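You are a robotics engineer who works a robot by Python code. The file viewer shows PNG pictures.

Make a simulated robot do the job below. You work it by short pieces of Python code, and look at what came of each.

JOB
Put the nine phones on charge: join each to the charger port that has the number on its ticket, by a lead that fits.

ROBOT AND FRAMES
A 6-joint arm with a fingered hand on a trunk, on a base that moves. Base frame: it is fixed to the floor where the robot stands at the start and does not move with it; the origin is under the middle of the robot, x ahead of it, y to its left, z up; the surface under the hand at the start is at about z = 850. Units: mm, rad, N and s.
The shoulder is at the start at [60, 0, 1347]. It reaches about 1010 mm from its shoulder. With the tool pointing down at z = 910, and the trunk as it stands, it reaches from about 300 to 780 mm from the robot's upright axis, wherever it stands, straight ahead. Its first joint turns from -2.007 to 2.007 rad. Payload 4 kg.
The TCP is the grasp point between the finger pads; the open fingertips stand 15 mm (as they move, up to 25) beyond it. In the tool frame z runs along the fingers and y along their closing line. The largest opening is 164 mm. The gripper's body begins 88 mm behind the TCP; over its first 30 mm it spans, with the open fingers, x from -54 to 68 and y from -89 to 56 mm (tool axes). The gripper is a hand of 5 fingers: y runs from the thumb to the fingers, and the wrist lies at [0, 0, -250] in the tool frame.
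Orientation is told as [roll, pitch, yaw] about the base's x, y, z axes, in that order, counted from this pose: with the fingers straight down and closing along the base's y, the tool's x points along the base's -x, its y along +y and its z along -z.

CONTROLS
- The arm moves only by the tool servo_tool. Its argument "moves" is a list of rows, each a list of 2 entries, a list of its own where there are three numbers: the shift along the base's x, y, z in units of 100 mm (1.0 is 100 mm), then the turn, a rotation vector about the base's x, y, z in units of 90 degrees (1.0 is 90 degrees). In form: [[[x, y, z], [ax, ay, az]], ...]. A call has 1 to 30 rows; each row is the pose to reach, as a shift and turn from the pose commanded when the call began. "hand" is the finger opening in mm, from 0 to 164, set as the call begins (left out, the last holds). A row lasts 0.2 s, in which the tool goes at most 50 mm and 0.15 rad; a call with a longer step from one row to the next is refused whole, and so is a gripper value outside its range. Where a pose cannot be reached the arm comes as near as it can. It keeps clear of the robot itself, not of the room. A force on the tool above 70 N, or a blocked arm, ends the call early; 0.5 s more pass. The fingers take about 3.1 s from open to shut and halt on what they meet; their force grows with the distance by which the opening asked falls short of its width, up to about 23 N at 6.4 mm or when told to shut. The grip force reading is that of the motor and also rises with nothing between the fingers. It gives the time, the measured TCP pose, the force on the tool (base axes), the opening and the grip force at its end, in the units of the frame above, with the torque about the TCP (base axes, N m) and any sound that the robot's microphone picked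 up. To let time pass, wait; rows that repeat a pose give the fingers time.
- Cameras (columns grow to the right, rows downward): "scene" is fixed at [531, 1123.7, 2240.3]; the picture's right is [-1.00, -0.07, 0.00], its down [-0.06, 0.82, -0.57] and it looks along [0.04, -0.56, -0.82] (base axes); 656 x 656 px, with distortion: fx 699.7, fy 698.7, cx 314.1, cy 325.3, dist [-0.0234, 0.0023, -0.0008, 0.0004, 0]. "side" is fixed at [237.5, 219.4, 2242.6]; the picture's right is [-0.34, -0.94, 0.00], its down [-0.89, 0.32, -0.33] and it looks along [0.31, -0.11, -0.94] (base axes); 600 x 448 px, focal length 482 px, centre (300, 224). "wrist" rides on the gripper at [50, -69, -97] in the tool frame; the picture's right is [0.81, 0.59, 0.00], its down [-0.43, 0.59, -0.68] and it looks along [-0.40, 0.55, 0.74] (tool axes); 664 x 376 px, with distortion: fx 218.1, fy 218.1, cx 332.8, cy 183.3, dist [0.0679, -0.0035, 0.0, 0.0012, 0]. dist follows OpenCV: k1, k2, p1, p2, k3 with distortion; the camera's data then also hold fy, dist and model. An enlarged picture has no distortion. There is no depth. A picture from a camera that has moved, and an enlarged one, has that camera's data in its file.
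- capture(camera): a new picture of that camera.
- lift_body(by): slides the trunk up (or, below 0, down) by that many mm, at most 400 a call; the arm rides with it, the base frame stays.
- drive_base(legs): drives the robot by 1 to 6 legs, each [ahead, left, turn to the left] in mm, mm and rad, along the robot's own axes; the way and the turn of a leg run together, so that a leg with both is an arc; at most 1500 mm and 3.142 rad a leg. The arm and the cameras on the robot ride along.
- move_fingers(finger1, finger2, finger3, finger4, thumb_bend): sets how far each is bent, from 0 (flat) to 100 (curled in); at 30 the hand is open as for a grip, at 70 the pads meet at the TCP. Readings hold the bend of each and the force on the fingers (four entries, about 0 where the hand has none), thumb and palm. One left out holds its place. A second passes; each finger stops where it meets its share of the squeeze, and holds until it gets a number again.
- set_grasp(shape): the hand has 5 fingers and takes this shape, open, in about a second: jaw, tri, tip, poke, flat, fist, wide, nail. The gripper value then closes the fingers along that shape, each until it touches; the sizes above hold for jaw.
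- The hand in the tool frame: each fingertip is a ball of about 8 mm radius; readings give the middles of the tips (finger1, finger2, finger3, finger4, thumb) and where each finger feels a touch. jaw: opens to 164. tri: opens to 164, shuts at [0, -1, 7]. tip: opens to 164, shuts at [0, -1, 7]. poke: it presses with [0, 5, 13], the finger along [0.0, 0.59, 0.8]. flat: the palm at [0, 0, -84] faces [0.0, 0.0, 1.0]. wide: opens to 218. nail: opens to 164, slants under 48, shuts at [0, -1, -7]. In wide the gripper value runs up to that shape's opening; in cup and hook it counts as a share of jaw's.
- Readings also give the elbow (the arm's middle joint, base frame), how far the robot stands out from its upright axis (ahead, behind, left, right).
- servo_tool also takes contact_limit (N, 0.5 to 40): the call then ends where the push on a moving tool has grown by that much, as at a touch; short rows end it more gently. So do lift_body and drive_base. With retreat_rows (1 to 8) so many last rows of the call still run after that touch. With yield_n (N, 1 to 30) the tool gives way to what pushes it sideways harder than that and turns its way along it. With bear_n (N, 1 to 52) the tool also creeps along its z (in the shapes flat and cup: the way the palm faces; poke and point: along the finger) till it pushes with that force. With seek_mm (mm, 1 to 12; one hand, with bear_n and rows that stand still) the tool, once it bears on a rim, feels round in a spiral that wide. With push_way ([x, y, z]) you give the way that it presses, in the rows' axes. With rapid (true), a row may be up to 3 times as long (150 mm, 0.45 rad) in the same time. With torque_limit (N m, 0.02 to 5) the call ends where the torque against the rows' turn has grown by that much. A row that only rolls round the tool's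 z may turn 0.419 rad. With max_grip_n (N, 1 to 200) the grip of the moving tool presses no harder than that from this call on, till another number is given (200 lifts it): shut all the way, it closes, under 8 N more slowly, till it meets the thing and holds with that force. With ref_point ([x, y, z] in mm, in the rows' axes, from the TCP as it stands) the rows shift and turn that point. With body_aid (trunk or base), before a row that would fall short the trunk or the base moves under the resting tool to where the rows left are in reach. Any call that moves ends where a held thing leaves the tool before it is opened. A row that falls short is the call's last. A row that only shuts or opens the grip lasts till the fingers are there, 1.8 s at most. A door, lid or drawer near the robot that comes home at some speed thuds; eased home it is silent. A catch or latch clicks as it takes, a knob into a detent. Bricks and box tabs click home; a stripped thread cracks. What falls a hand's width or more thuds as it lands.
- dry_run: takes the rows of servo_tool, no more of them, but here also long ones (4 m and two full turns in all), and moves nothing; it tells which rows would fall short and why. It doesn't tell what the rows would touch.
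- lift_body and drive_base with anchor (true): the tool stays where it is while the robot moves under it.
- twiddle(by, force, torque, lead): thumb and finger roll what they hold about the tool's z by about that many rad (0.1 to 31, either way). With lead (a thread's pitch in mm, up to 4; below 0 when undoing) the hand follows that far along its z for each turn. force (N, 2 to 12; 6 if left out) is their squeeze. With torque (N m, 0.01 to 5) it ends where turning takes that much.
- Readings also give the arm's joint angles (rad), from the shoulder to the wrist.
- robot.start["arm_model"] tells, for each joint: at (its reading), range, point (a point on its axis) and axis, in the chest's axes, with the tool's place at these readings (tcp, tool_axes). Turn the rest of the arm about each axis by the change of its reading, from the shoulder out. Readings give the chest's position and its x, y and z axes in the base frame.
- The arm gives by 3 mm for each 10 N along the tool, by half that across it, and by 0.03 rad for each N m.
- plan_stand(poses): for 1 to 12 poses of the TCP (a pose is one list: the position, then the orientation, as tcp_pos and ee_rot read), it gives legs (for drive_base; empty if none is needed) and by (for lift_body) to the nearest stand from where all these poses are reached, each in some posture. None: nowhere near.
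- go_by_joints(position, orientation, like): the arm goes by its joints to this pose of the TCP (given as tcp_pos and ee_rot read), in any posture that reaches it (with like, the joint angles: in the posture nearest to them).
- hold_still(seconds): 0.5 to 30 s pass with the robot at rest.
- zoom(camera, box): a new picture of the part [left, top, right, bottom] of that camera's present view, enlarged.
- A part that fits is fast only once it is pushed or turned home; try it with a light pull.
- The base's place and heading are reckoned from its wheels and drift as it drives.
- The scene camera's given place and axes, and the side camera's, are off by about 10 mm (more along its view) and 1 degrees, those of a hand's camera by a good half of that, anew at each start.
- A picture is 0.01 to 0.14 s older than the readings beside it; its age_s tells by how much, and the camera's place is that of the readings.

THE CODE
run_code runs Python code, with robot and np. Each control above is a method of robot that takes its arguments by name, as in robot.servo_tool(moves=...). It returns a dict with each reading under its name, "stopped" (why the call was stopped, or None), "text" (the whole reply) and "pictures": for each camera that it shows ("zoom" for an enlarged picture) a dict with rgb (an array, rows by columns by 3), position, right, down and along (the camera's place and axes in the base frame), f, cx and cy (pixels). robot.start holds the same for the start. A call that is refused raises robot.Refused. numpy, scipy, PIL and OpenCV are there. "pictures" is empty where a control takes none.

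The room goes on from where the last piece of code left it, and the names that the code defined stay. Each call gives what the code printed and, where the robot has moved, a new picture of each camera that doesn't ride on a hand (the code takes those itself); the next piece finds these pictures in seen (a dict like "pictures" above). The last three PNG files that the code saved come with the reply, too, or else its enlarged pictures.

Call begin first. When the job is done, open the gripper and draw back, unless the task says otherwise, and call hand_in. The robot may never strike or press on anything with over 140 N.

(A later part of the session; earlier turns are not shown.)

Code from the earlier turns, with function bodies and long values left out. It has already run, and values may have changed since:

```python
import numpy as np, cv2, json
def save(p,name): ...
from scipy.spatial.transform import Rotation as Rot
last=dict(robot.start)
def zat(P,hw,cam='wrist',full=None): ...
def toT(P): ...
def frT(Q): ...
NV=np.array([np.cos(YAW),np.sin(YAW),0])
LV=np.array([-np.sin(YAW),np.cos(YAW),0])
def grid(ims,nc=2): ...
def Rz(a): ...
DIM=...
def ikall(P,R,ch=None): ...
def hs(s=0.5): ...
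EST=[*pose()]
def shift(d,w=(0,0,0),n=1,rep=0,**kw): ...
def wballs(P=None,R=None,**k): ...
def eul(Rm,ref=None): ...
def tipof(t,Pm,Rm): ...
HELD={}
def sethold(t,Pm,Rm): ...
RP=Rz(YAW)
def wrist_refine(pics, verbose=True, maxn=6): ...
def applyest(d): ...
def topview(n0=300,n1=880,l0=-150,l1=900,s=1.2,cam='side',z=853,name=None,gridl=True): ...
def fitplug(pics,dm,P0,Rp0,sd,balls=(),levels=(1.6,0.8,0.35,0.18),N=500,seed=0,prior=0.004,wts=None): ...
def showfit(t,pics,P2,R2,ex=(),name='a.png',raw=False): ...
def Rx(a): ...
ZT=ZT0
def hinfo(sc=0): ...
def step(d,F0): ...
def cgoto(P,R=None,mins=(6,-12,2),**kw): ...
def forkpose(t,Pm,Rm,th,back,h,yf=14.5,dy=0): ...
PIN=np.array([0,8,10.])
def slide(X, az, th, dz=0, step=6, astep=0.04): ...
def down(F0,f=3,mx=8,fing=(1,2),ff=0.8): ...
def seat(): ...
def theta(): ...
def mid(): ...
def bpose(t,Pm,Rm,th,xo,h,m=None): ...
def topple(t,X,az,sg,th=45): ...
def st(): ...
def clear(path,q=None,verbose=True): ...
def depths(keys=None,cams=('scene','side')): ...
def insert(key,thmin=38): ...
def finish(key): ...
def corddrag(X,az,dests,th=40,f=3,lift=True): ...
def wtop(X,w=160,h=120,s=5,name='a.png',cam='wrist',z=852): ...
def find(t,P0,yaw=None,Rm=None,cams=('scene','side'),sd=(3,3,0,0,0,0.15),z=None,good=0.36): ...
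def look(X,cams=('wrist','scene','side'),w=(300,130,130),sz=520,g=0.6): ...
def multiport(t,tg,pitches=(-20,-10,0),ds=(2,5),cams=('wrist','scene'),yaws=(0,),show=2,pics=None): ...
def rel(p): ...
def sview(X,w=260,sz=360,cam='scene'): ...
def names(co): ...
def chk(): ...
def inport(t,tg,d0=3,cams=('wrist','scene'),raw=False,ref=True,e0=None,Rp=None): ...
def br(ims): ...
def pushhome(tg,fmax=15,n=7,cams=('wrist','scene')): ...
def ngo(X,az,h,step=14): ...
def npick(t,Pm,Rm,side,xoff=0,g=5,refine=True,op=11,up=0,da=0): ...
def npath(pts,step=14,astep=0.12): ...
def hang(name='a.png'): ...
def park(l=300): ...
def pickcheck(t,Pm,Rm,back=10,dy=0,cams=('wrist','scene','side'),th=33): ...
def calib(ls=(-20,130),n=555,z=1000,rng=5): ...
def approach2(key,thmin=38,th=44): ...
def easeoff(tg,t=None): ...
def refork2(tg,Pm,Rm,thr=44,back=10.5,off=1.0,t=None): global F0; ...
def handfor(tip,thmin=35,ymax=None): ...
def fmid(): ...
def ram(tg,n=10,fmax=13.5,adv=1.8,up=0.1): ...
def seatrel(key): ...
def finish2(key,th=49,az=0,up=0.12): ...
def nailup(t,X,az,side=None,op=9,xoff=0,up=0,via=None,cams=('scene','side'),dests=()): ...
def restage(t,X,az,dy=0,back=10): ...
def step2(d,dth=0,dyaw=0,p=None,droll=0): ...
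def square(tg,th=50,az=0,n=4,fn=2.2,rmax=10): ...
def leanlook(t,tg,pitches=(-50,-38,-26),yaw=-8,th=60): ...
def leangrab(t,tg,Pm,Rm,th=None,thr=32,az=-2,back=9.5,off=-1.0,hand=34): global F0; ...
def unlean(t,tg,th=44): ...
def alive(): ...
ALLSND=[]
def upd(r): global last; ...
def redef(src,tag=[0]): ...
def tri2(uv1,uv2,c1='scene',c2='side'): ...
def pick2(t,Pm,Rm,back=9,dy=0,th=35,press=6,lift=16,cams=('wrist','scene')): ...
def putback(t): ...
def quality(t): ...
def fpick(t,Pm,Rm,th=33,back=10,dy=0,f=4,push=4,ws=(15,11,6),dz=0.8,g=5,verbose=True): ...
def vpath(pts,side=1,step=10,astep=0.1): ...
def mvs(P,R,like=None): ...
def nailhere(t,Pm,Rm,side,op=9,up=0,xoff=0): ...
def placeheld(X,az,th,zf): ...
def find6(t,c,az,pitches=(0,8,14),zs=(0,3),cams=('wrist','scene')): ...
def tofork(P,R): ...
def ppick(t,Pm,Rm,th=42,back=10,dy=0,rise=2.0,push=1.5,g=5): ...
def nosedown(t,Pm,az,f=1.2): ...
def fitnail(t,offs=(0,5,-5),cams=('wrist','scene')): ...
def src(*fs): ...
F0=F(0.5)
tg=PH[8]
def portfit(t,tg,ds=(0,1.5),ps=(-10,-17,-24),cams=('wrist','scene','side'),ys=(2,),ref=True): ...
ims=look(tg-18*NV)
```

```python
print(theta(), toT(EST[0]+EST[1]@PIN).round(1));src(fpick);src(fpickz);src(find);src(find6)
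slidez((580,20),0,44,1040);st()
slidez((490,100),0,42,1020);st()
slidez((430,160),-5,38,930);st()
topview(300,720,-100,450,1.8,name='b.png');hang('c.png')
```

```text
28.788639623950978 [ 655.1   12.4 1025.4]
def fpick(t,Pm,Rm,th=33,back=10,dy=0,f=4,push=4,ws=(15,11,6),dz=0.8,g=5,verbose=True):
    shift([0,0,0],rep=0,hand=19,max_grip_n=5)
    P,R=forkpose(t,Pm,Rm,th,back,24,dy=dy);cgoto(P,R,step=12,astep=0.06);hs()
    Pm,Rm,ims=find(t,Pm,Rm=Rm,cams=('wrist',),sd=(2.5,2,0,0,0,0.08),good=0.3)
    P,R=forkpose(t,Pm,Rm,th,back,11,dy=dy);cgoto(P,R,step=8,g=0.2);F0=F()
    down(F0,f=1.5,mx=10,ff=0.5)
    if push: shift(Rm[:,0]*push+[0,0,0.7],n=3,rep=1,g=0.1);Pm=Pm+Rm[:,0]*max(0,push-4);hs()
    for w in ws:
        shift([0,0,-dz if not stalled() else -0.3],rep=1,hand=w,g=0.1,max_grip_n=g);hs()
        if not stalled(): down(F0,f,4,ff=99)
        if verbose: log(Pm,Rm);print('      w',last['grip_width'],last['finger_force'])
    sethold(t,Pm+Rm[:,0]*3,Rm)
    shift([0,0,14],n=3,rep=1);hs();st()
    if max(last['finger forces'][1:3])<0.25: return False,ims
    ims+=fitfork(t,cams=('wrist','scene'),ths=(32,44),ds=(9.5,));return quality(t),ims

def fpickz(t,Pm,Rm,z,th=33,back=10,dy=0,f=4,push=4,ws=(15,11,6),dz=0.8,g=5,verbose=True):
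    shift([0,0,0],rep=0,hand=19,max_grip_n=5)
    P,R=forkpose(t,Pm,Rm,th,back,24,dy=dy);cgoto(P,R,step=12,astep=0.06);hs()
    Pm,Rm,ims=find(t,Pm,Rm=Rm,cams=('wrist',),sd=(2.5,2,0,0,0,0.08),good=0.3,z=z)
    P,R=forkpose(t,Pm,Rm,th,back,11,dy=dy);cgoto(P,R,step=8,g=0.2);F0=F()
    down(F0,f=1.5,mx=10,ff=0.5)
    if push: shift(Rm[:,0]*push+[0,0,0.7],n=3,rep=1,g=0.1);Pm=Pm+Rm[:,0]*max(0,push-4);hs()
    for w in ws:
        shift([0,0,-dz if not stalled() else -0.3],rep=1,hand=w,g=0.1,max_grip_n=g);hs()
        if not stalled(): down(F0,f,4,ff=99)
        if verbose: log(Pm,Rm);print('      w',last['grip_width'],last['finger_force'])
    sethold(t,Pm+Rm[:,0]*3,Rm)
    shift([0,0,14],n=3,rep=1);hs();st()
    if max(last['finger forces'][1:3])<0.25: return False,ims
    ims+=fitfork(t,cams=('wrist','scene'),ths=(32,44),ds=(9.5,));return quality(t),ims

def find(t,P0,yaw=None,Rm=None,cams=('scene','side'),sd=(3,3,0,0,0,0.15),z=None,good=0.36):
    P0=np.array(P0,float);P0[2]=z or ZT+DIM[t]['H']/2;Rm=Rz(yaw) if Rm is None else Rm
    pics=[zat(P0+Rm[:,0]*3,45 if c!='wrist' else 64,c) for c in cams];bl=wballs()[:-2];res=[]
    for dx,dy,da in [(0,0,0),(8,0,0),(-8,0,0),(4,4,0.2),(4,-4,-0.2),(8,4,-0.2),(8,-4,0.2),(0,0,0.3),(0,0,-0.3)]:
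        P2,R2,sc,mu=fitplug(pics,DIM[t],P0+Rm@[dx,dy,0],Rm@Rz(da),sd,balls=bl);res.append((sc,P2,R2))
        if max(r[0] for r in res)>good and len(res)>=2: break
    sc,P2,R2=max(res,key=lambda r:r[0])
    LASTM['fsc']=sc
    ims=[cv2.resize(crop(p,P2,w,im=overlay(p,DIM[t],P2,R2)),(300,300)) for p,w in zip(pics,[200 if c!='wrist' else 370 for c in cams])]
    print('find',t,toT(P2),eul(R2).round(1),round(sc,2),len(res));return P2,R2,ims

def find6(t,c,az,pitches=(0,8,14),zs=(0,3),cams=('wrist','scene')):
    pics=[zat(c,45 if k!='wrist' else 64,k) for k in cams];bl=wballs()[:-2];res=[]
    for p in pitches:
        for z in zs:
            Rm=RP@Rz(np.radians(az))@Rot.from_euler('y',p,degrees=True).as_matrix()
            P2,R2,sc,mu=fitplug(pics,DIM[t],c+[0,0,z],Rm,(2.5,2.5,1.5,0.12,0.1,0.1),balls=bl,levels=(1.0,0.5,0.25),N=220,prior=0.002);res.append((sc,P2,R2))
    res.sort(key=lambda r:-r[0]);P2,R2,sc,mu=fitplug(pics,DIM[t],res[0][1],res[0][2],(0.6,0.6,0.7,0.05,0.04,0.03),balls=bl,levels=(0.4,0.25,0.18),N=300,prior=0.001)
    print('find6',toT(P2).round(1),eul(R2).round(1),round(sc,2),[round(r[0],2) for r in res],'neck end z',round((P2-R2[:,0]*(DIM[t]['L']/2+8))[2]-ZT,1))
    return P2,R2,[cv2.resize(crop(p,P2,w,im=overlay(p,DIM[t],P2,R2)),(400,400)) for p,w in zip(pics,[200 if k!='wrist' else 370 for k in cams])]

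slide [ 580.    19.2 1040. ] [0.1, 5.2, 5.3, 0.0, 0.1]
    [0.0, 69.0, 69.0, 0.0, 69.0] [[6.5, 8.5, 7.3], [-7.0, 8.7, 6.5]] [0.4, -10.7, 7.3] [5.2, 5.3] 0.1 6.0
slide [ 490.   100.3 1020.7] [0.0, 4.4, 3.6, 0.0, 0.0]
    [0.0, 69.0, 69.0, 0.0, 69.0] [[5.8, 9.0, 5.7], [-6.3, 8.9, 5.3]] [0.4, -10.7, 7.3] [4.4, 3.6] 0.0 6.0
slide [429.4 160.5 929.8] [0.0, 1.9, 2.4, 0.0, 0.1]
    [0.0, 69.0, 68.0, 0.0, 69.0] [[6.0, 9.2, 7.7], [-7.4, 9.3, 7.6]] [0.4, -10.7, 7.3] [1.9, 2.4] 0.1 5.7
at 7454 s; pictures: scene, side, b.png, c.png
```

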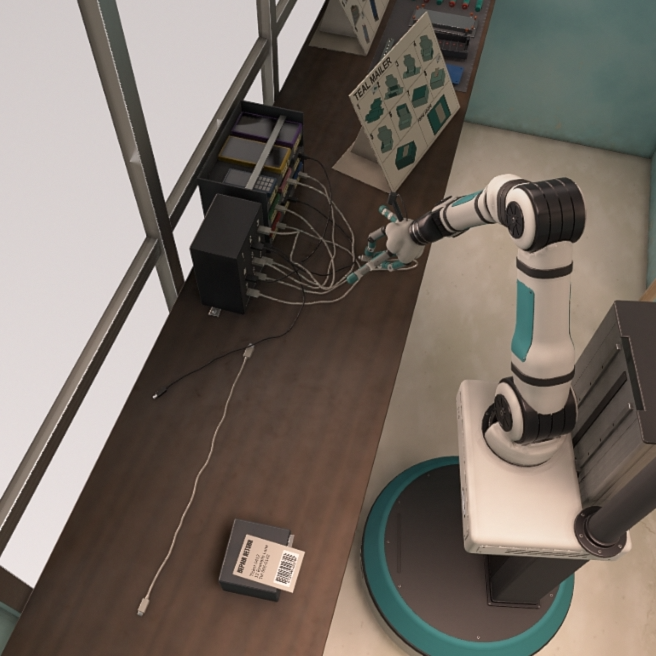

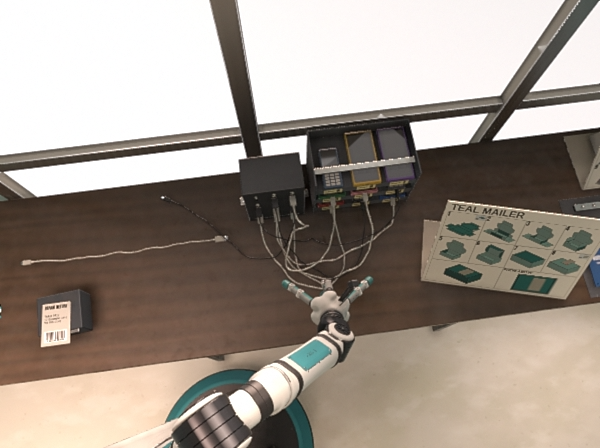

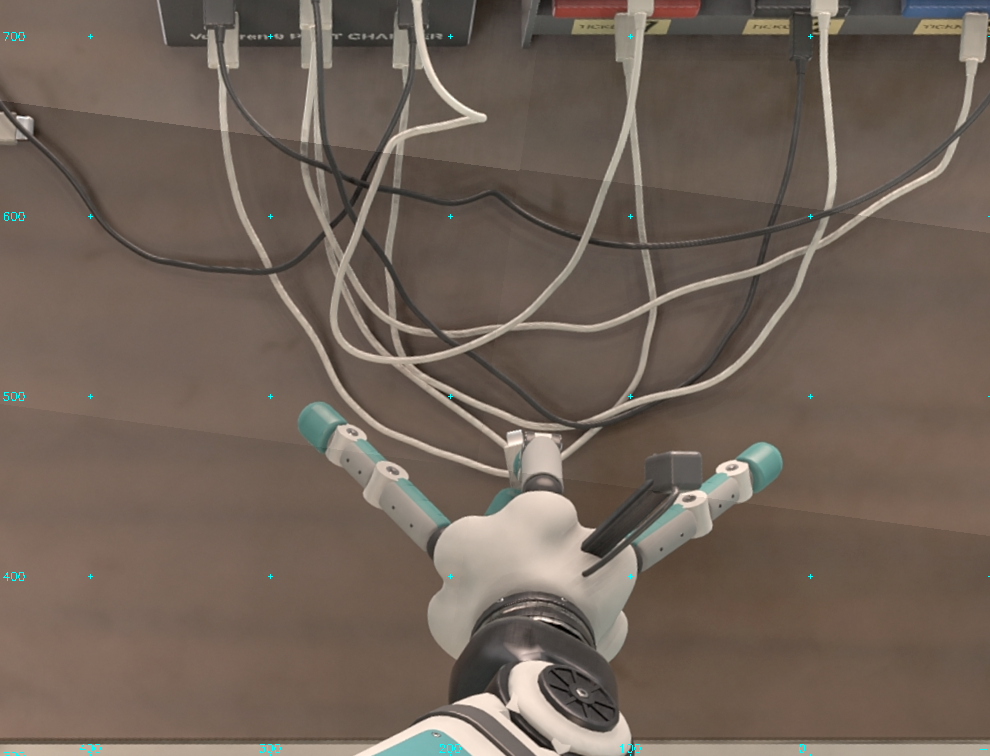

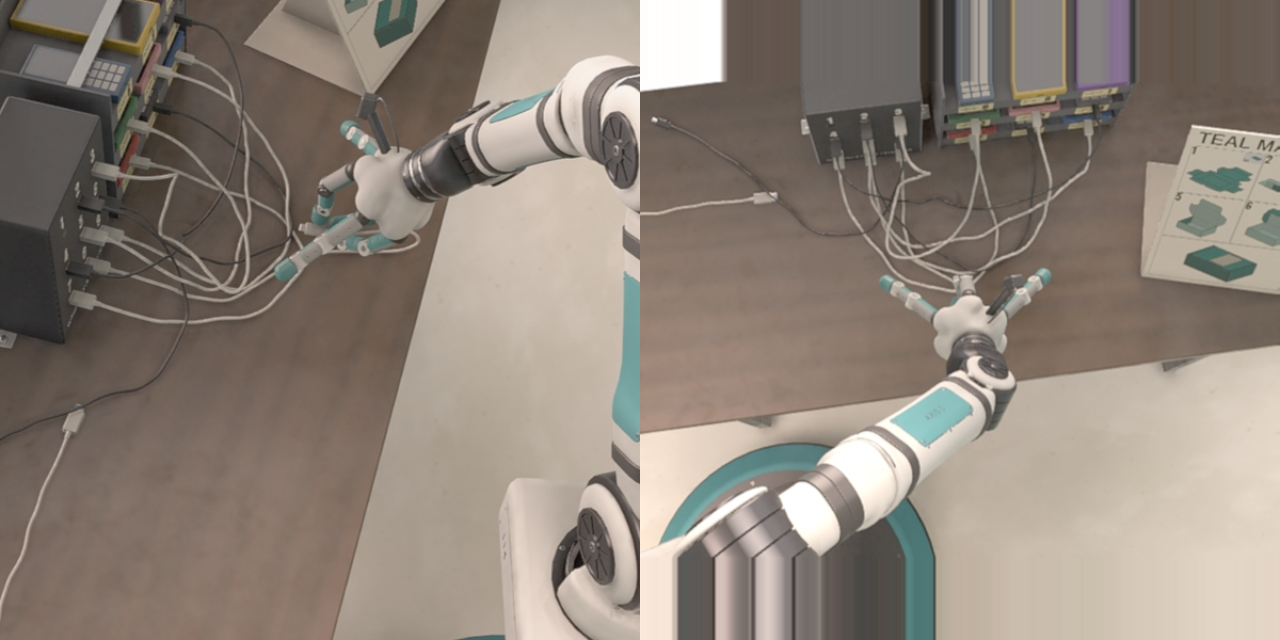

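```python
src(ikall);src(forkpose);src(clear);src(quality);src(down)
for X in [(435,25),(435,60),(430,90)]:
    for az in (0,-15,-30,-40):
        Rm=RP@Rz(np.radians(az));Pm=frT([X[0],X[1],ZT+3.5])+Rm[:,0]*20
        P,R=forkpose('C',Pm,Rm,43,10,8)
        try: q=ikall(P,R)
        except Exception as e: q=str(e)
        print(X,az,np.round(clear([(P,R)],verbose=False)),q if isinstance(q,str) else [np.round(x,2) for x in q][:2])
```

```text
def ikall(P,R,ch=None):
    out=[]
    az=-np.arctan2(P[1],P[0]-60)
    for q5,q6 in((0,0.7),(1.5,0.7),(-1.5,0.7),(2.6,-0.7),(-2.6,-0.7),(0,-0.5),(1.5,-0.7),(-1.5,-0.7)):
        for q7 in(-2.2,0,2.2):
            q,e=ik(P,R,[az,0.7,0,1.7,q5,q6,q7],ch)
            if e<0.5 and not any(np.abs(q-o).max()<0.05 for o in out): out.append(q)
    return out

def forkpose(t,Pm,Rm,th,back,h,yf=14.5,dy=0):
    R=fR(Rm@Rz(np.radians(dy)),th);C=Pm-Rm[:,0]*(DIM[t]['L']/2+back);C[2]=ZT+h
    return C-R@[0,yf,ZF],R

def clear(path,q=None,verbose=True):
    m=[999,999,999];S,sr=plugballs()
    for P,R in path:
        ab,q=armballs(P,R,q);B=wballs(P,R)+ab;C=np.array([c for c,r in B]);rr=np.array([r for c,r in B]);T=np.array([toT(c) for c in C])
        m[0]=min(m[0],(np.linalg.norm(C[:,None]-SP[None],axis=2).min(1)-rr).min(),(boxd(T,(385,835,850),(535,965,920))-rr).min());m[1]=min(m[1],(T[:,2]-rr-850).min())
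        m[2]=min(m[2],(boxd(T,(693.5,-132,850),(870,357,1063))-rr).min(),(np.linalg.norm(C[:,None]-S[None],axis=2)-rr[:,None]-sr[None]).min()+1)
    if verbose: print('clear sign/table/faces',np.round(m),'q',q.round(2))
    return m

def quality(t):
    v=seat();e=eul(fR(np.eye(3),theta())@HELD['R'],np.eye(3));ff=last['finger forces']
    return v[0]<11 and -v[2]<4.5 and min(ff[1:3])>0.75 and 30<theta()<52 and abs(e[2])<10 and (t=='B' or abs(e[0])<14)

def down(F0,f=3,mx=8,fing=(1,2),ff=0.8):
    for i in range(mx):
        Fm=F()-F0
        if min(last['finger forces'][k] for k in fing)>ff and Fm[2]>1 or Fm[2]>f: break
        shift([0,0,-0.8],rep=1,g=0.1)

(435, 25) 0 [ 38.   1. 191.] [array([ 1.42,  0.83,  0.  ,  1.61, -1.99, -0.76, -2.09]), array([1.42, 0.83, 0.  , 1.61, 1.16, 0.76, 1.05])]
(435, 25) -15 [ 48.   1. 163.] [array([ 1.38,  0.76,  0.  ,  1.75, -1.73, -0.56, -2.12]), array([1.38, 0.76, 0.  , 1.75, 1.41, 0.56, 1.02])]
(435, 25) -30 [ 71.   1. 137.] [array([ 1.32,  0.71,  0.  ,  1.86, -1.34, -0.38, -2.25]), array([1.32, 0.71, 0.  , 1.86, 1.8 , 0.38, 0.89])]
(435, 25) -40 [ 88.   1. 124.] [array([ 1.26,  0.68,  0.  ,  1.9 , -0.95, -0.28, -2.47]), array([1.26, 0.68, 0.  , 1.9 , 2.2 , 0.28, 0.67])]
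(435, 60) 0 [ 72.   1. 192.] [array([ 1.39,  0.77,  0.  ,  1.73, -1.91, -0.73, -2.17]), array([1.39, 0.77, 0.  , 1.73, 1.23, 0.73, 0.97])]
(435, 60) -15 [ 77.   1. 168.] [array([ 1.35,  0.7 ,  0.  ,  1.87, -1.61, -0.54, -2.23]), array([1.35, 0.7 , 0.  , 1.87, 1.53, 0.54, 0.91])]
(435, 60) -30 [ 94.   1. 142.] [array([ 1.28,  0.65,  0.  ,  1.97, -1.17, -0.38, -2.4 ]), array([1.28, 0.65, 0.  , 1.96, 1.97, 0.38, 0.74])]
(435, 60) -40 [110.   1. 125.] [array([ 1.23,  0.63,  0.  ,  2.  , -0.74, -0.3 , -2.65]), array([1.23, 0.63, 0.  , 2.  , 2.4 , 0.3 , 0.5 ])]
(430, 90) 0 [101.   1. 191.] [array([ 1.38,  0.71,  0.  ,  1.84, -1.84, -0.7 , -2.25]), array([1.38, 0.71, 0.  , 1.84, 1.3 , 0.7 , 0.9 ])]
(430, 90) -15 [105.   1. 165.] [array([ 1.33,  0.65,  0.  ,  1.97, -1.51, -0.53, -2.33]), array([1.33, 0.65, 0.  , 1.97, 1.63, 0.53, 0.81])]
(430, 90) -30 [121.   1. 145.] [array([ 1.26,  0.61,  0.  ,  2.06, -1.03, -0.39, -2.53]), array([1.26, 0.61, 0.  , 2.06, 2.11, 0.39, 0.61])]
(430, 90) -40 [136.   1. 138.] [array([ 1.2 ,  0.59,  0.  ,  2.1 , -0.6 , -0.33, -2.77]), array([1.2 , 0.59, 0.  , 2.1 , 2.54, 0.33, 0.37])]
at 7454 s; pictures: none, as the robot has not moved
```

```python
try:
    slidez((432,45),-15,36,872,step=9);st()
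except Exception as e: print(e)
hang('c.png');topview(300,620,-100,350,2,name='b.png')
```

```text
slide [431.5  45.2 872.4] [0.0, 0.0, 0.0, 0.0, 0.1]
    [0.0, 69.0, 69.0, 0.0, 69.0] [[6.2, 9.6, 5.8], [-6.0, 9.2, 7.4]] [0.4, -10.7, 7.3] [0.0, 0.0] 0.1 5.8
hold lost
at 7458 s; pictures: scene, side, c.png, b.png
```

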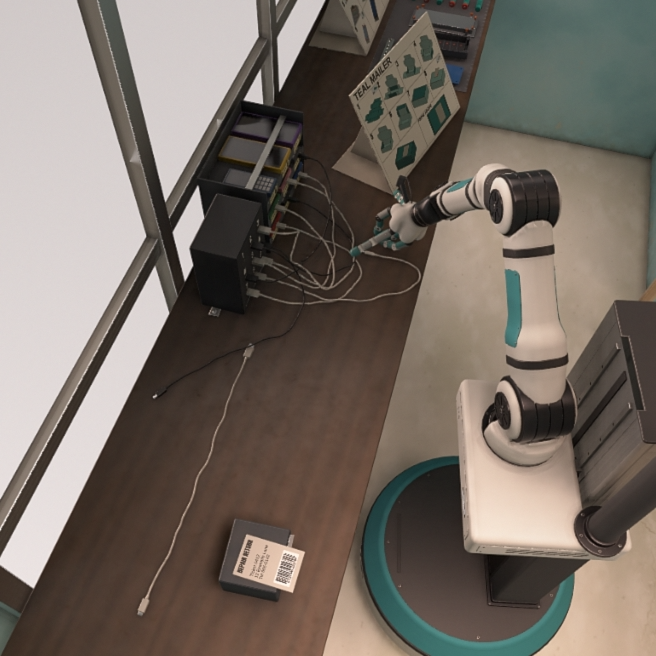

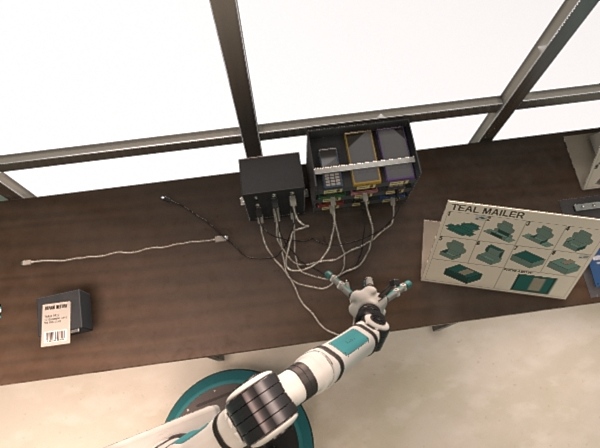

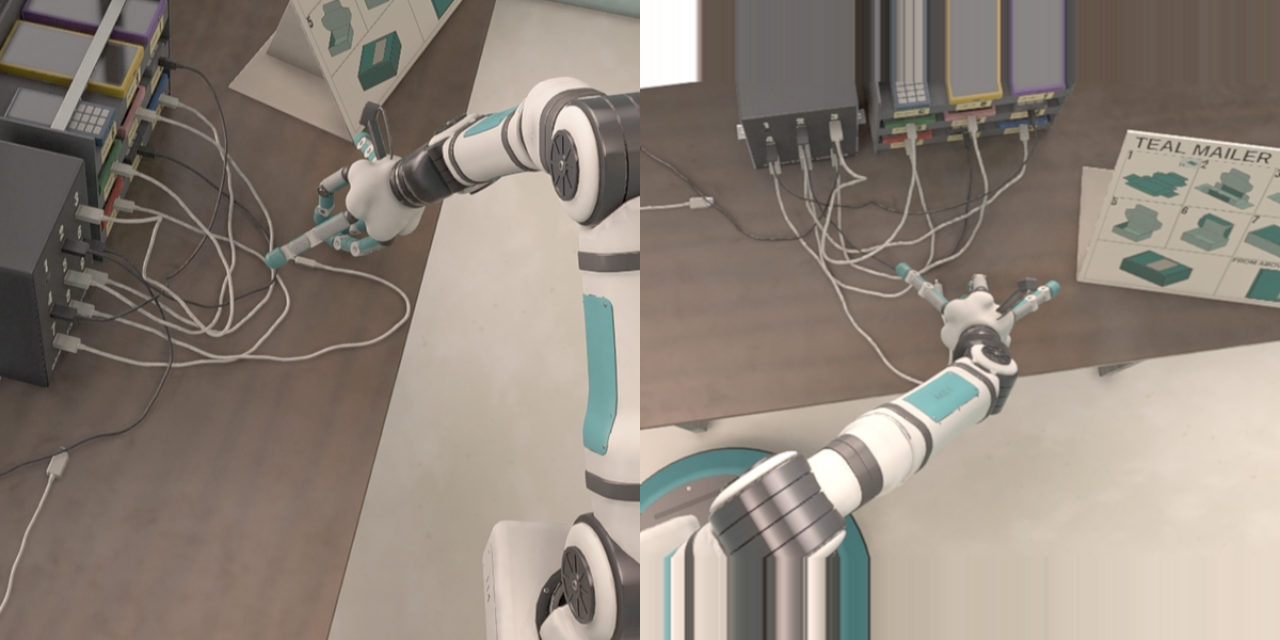

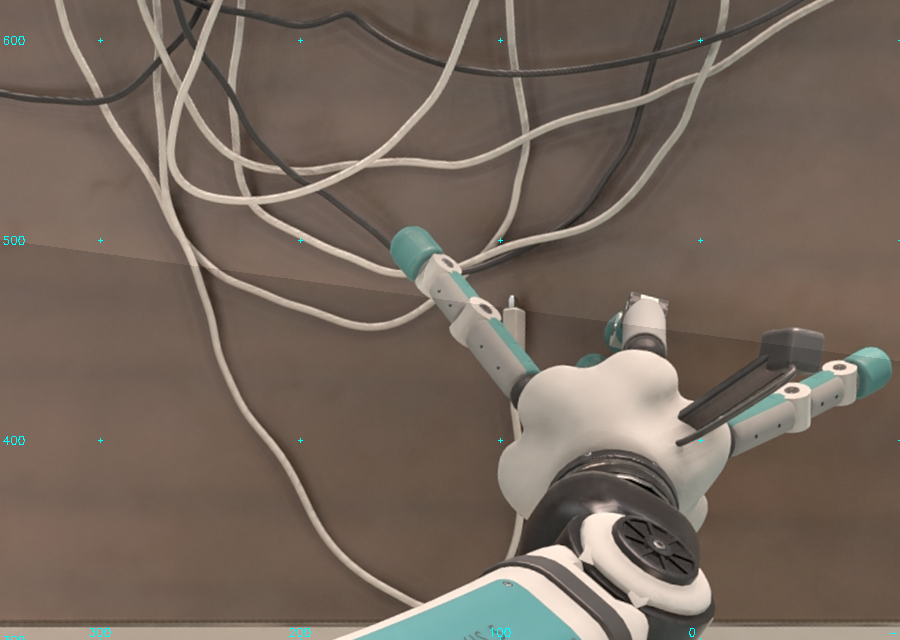

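```python
HELD.clear();print(ALLSND[-3:])
shift([0,0,25],n=3,rep=1,hand=19);hs()
slide((415,75),0,40,dz=0,step=10)
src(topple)
im=wtop((440,95),140,110,6,name='a.png')
save(np.hstack(look(frT([455,93,856]),w=(400,200,200))),'b.png')
```

```text
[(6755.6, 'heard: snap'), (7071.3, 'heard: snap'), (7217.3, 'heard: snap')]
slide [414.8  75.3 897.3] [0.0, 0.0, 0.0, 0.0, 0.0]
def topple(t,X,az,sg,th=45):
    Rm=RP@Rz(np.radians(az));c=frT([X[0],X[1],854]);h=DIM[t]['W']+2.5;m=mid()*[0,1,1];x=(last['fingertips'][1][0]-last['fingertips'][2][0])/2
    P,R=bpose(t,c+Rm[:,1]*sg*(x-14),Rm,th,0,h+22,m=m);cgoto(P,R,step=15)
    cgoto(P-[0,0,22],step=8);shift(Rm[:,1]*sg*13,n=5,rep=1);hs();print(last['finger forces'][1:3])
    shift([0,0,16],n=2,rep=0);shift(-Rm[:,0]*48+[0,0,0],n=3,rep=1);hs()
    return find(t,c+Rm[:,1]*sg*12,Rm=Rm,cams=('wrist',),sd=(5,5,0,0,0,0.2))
at 7463 s; pictures: scene, side, a.png, b.png
```

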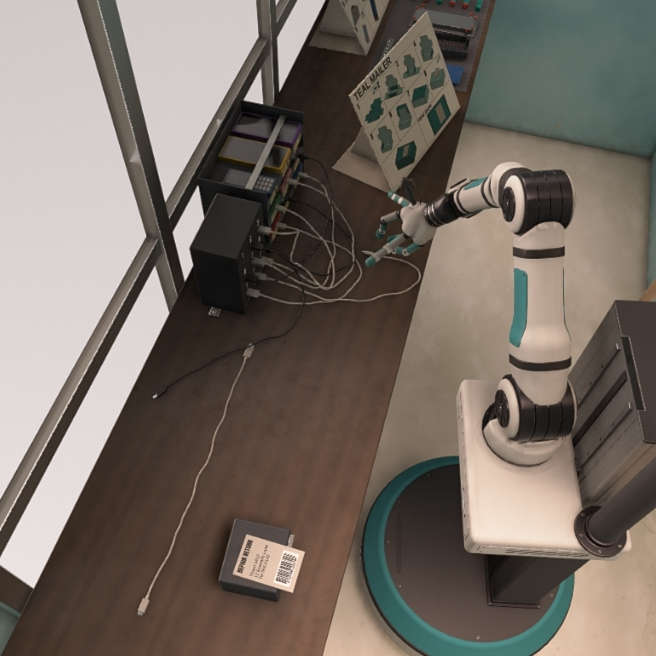

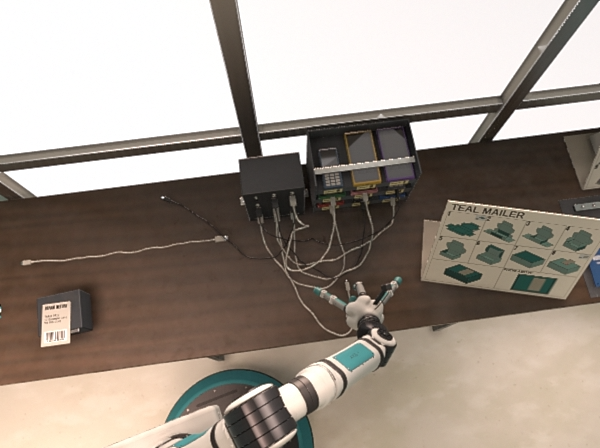

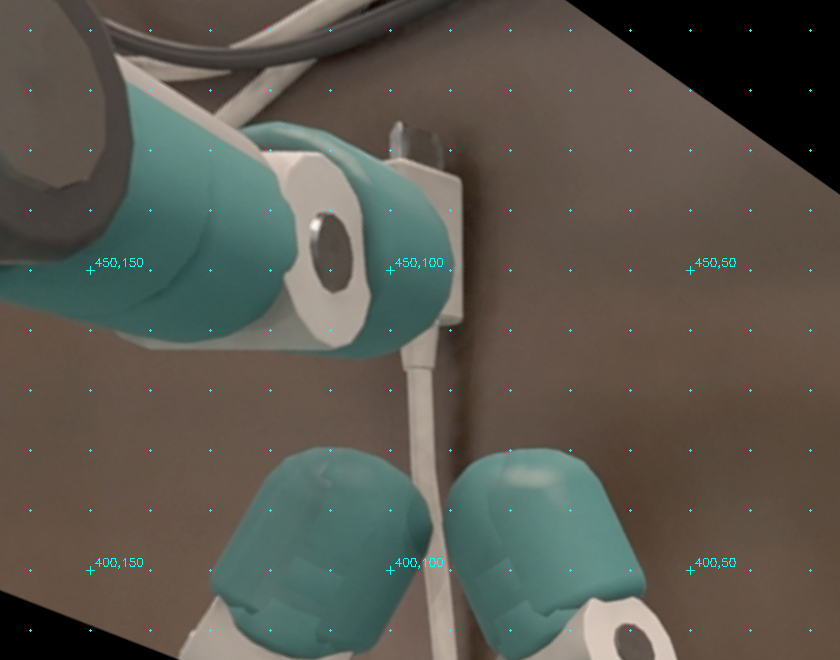

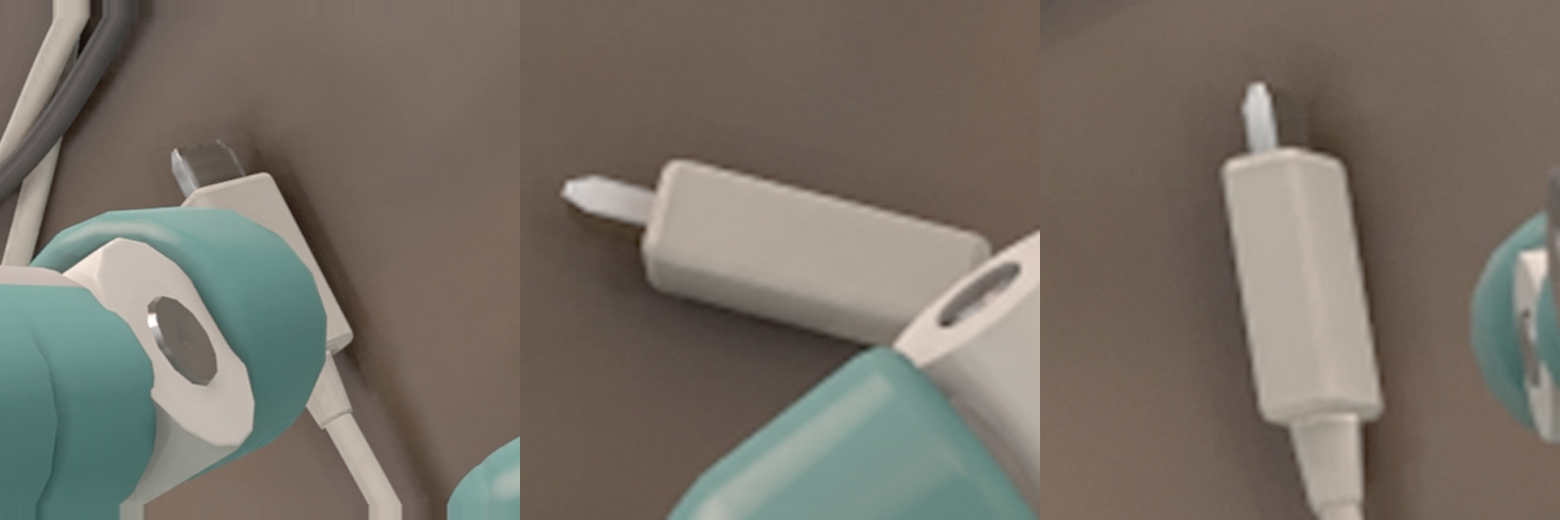

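```python
c=frT([453,92,ZT+6.25]);pics=[zat(c,45 if k!='wrist' else 64,k) for k in('wrist','scene','side')]
P2,R2,sc,mu=fitplug(pics,DIM['C'],c,RP@Rx(np.pi/2),(3,0.5,3,0.05,0.1,0.02),balls=wballs()[:-2]);print(toT(P2).round(1),np.degrees(np.arctan2(*(RP.T@R2[:,0])[[1,0]])).round(1),sc)
X=toT(P2)[:2];az=np.degrees(np.arctan2(*(RP.T@R2[:,0])[[1,0]]))
Pm,Rm,ims=topple('C',X,az,+1,th=42)
save(np.hstack(look(Pm,w=(400,200,200))),'b.png')
```

```text
[452.5  94.6 856.4] 0.3 0.32956820612137944
[2.4, 0.1]
find C [454.6   93.25 853.5 ] [ 0.   0.  -2.3] 0.37 2
at 7470 s; pictures: scene, side, b.png
```

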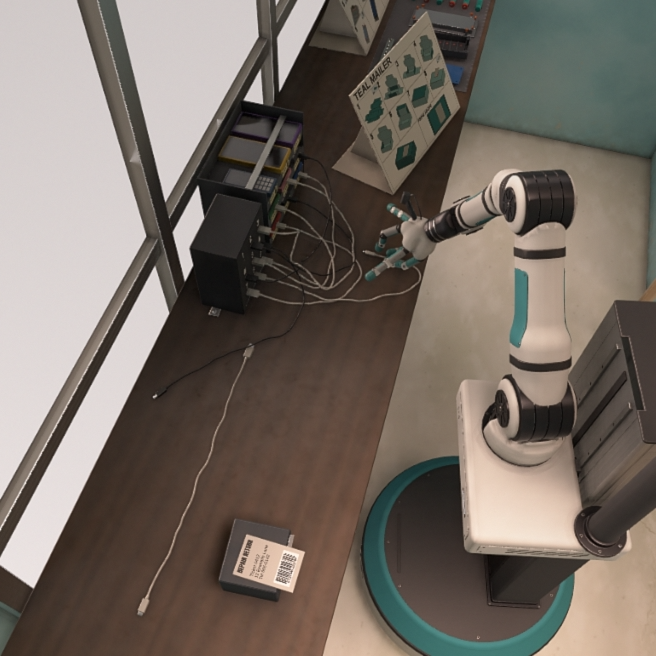

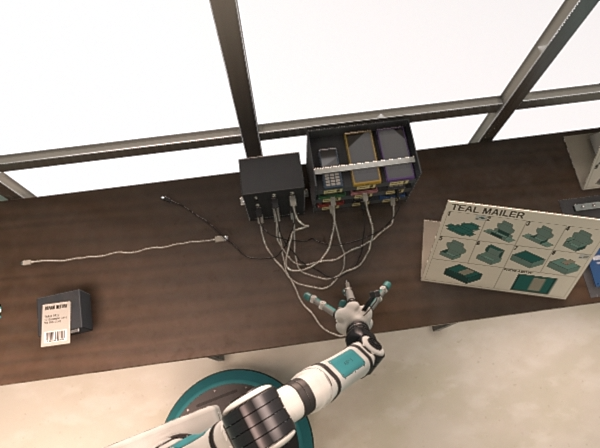

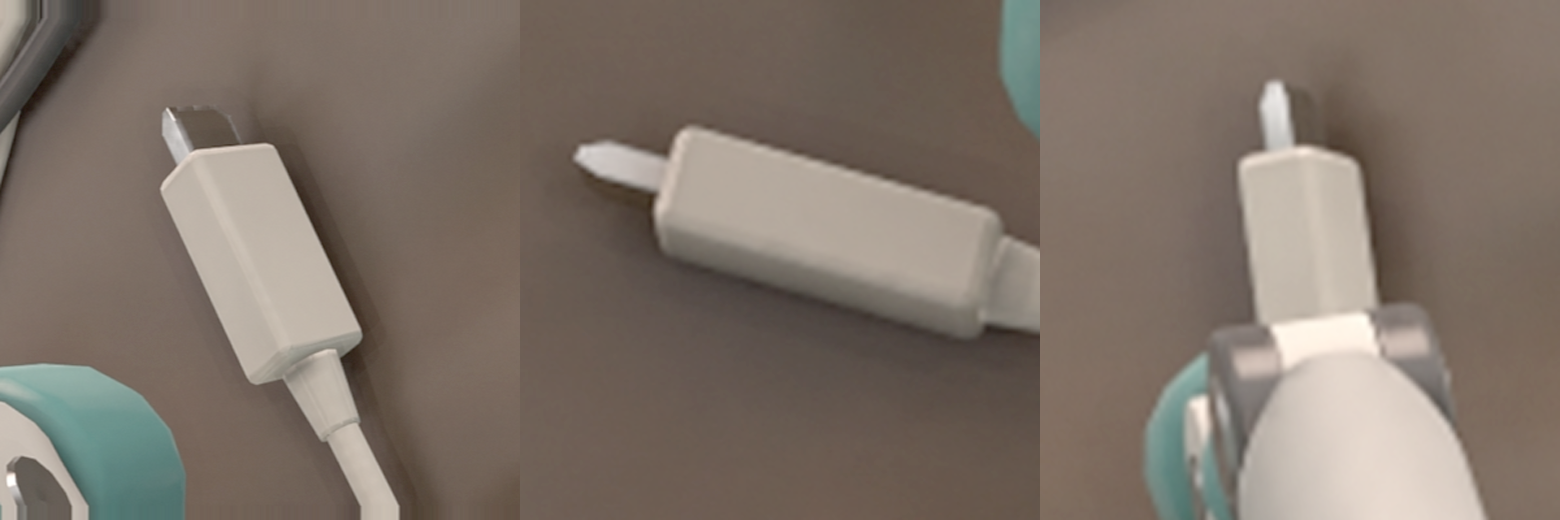

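```python
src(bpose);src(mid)
shift([0,0,0],rep=2,hand=34);hs();st()
t='C';Rm0=RP@Rz(0);c=frT([452,94,854]);m=mid()*[0,1,1];x=(last['fingertips'][1][0]-last['fingertips'][2][0])/2;print(x)
P,R=bpose(t,c+Rm0[:,1]*(x-14),Rm0,42,0,14+22,m=m);cgoto(P,R,step=15)
cgoto(P-[0,0,22],step=8);hs();ims=look(c,w=(400,200,200),sz=400)
shift(Rm0[:,1]*11,n=5,rep=1);hs();print(last['finger forces'][1:3]);ims+=look(c,w=(400,200,200),sz=400)
shift(Rm0[:,1]*8,n=5,rep=1);hs();print(last['finger forces'][1:3]);ims+=look(c,w=(400,200,200),sz=400)
save(grid(ims,3),'a.png')
```

```text
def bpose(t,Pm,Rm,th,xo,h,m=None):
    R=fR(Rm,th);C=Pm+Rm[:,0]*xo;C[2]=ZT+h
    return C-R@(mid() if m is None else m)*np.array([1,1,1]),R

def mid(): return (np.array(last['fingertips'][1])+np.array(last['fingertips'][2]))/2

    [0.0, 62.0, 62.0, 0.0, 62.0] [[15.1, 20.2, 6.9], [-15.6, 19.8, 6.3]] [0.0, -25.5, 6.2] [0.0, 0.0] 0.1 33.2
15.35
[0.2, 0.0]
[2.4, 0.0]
at 7479 s; pictures: scene, side, a.png
```

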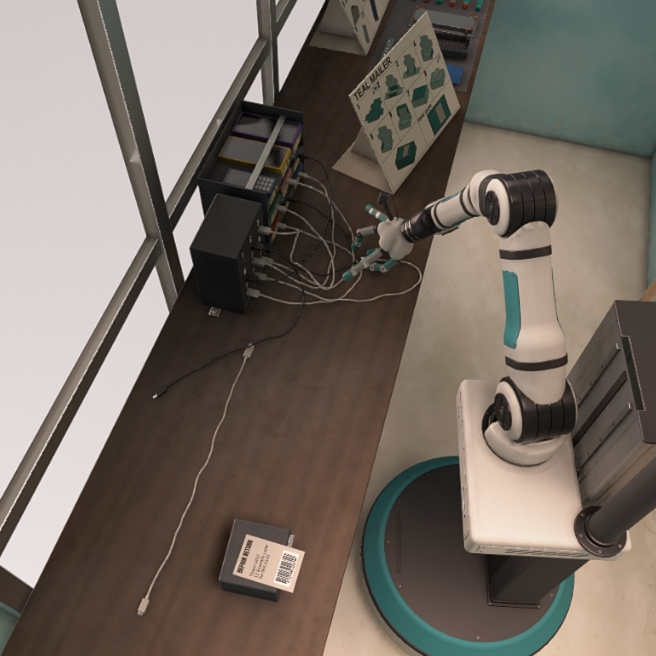

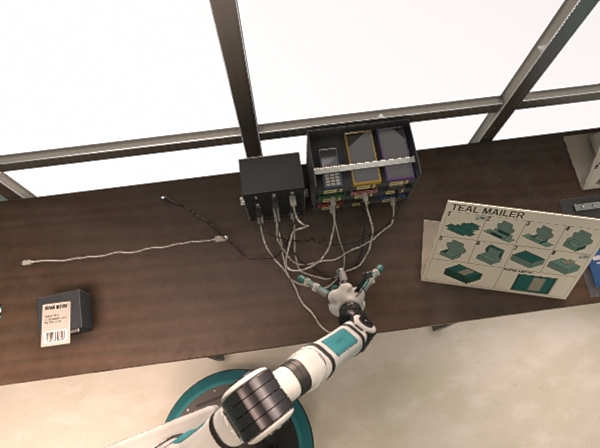

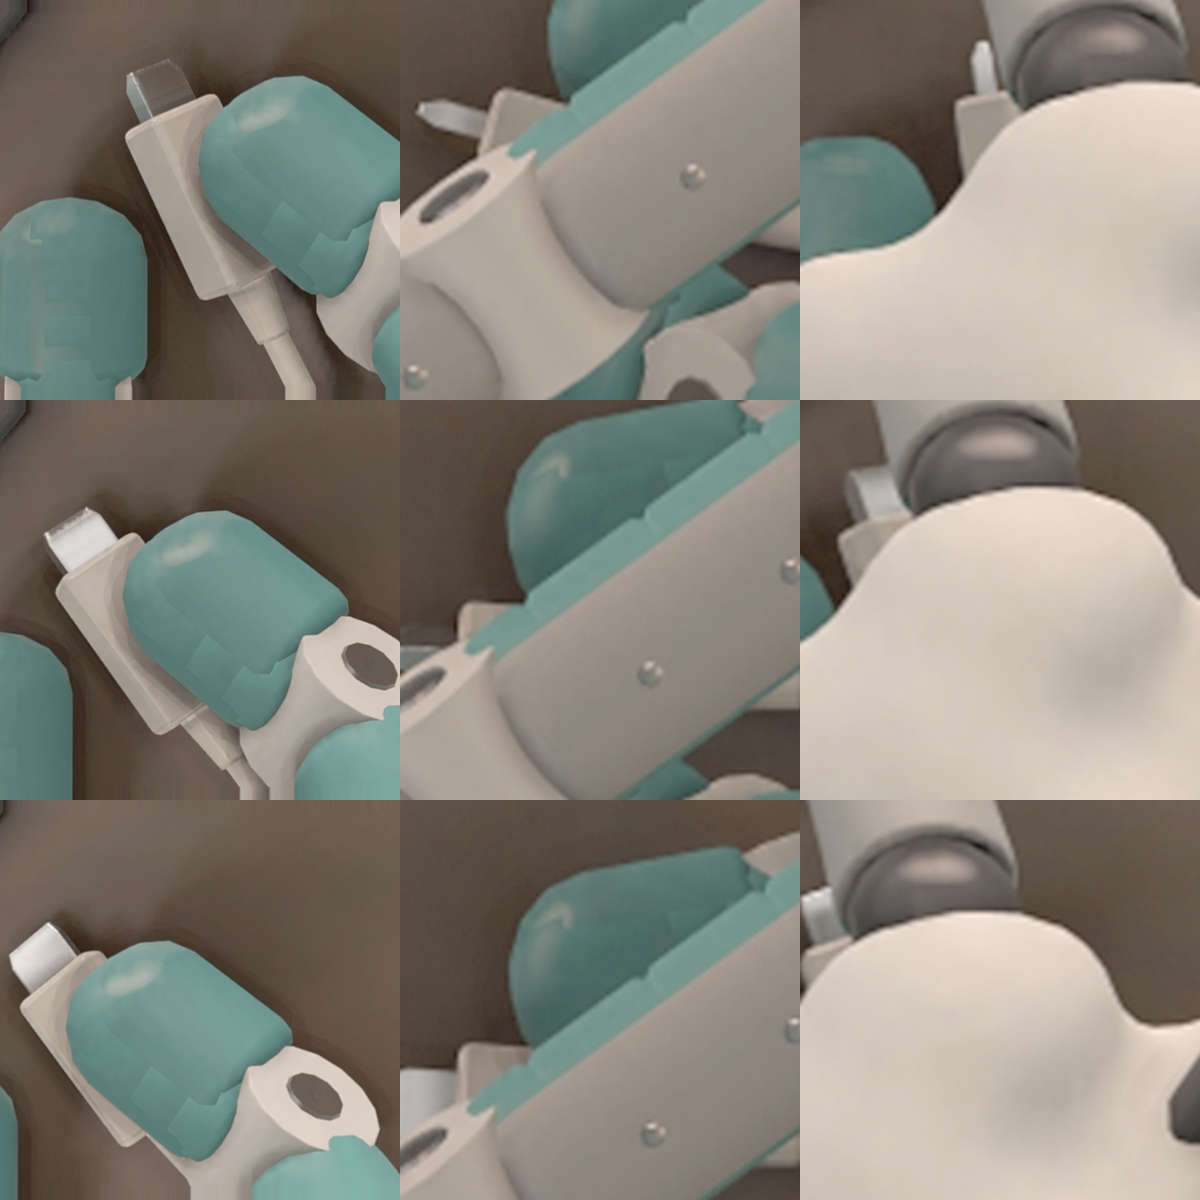

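```python
shift([0,0,2],n=2,rep=1);shift([0,0,3],n=3,rep=1);shift([0,0,12],n=2,rep=0);shift(-NV*45-LV*12,n=3,rep=1);hs()
Pm,Rm,ims=find('C',frT([454,105,854]),Rm=RP@Rz(0.1),cams=('wrist',),sd=(5,5,0,0,0,0.2))
save(np.hstack(look(Pm,w=(400,200,200))),'b.png')
```

```text
find C [453.16  99.17 853.5 ] [0.  0.  0.7] 0.42 2
at 7483 s; pictures: scene, side, b.png
```

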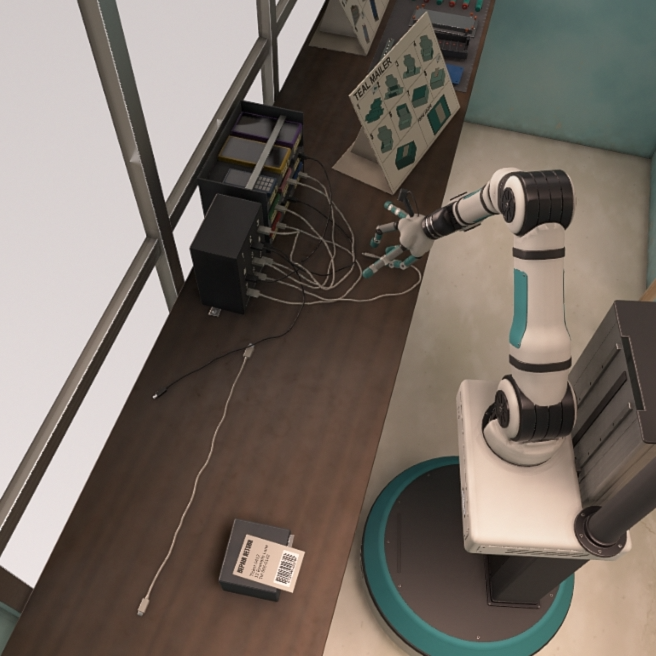

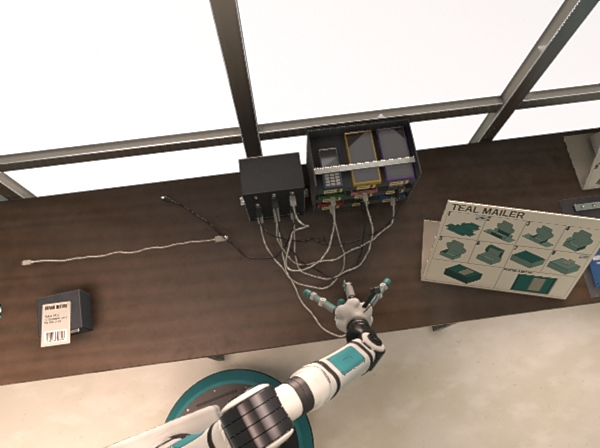

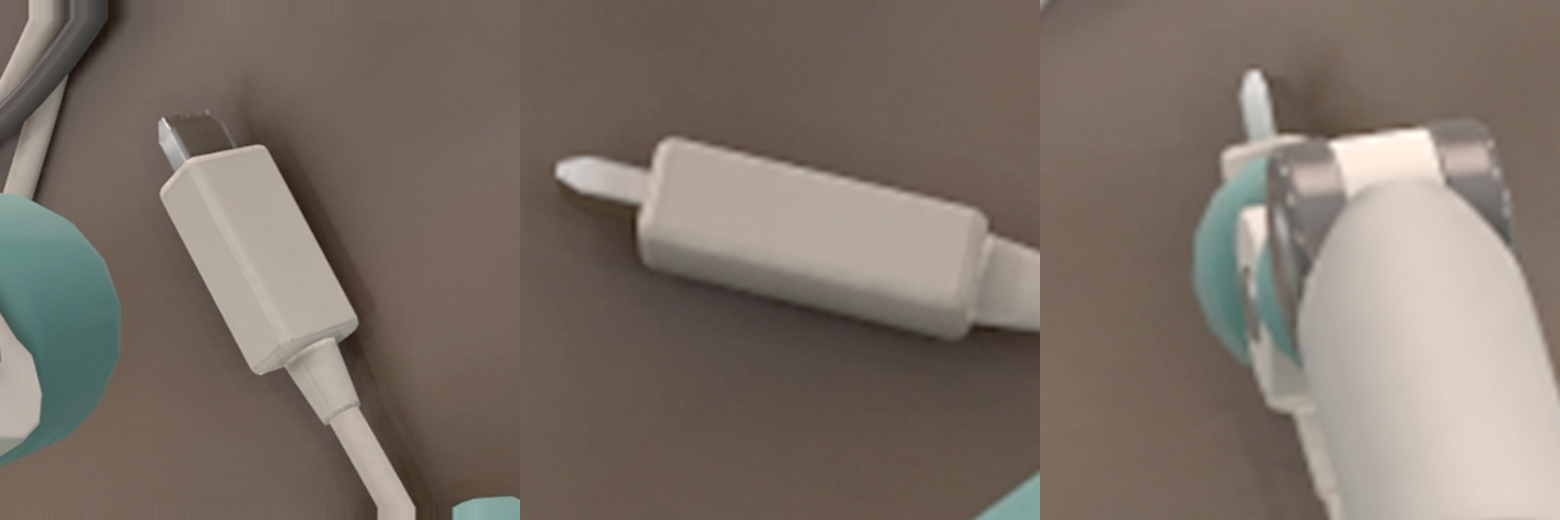

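```python
def topple2(t,X,az,sg,th=42,trav=18):
    shift([0,0,0],rep=1,hand=34);hs()
    Rm=RP@Rz(np.radians(az));c=frT([X[0],X[1],854]);m=mid()*[0,1,1];x=(last['fingertips'][1][0]-last['fingertips'][2][0])/2
    P,R=bpose(t,c+Rm[:,1]*sg*(x-14),Rm,th,0,DIM[t]['H']+7.5+22,m=m);cgoto(P,R,step=15)
    cgoto(P-[0,0,22],step=8);hs();shift(Rm[:,1]*sg*trav,n=8,rep=1);hs();print(last['finger forces'][1:3])
    shift([0,0,4],n=3,rep=1);shift([0,0,12],n=2,rep=0);shift(-Rm[:,0]*48-Rm[:,1]*sg*8,n=3,rep=1);hs()
    return find(t,c+Rm[:,1]*sg*11,Rm=Rm,cams=('wrist',),sd=(5,5,0,0,0,0.2))
Pm,Rm,ims=topple2('C',(452,98),1,-1)
save(np.hstack(look(Pm,w=(400,200,200))),'b.png')
```

```text
[0.1, 0.1]
find C [453.3   83.52 853.5 ] [0. 0. 2.] 0.19 9
at 7493 s; pictures: scene, side, b.png
```

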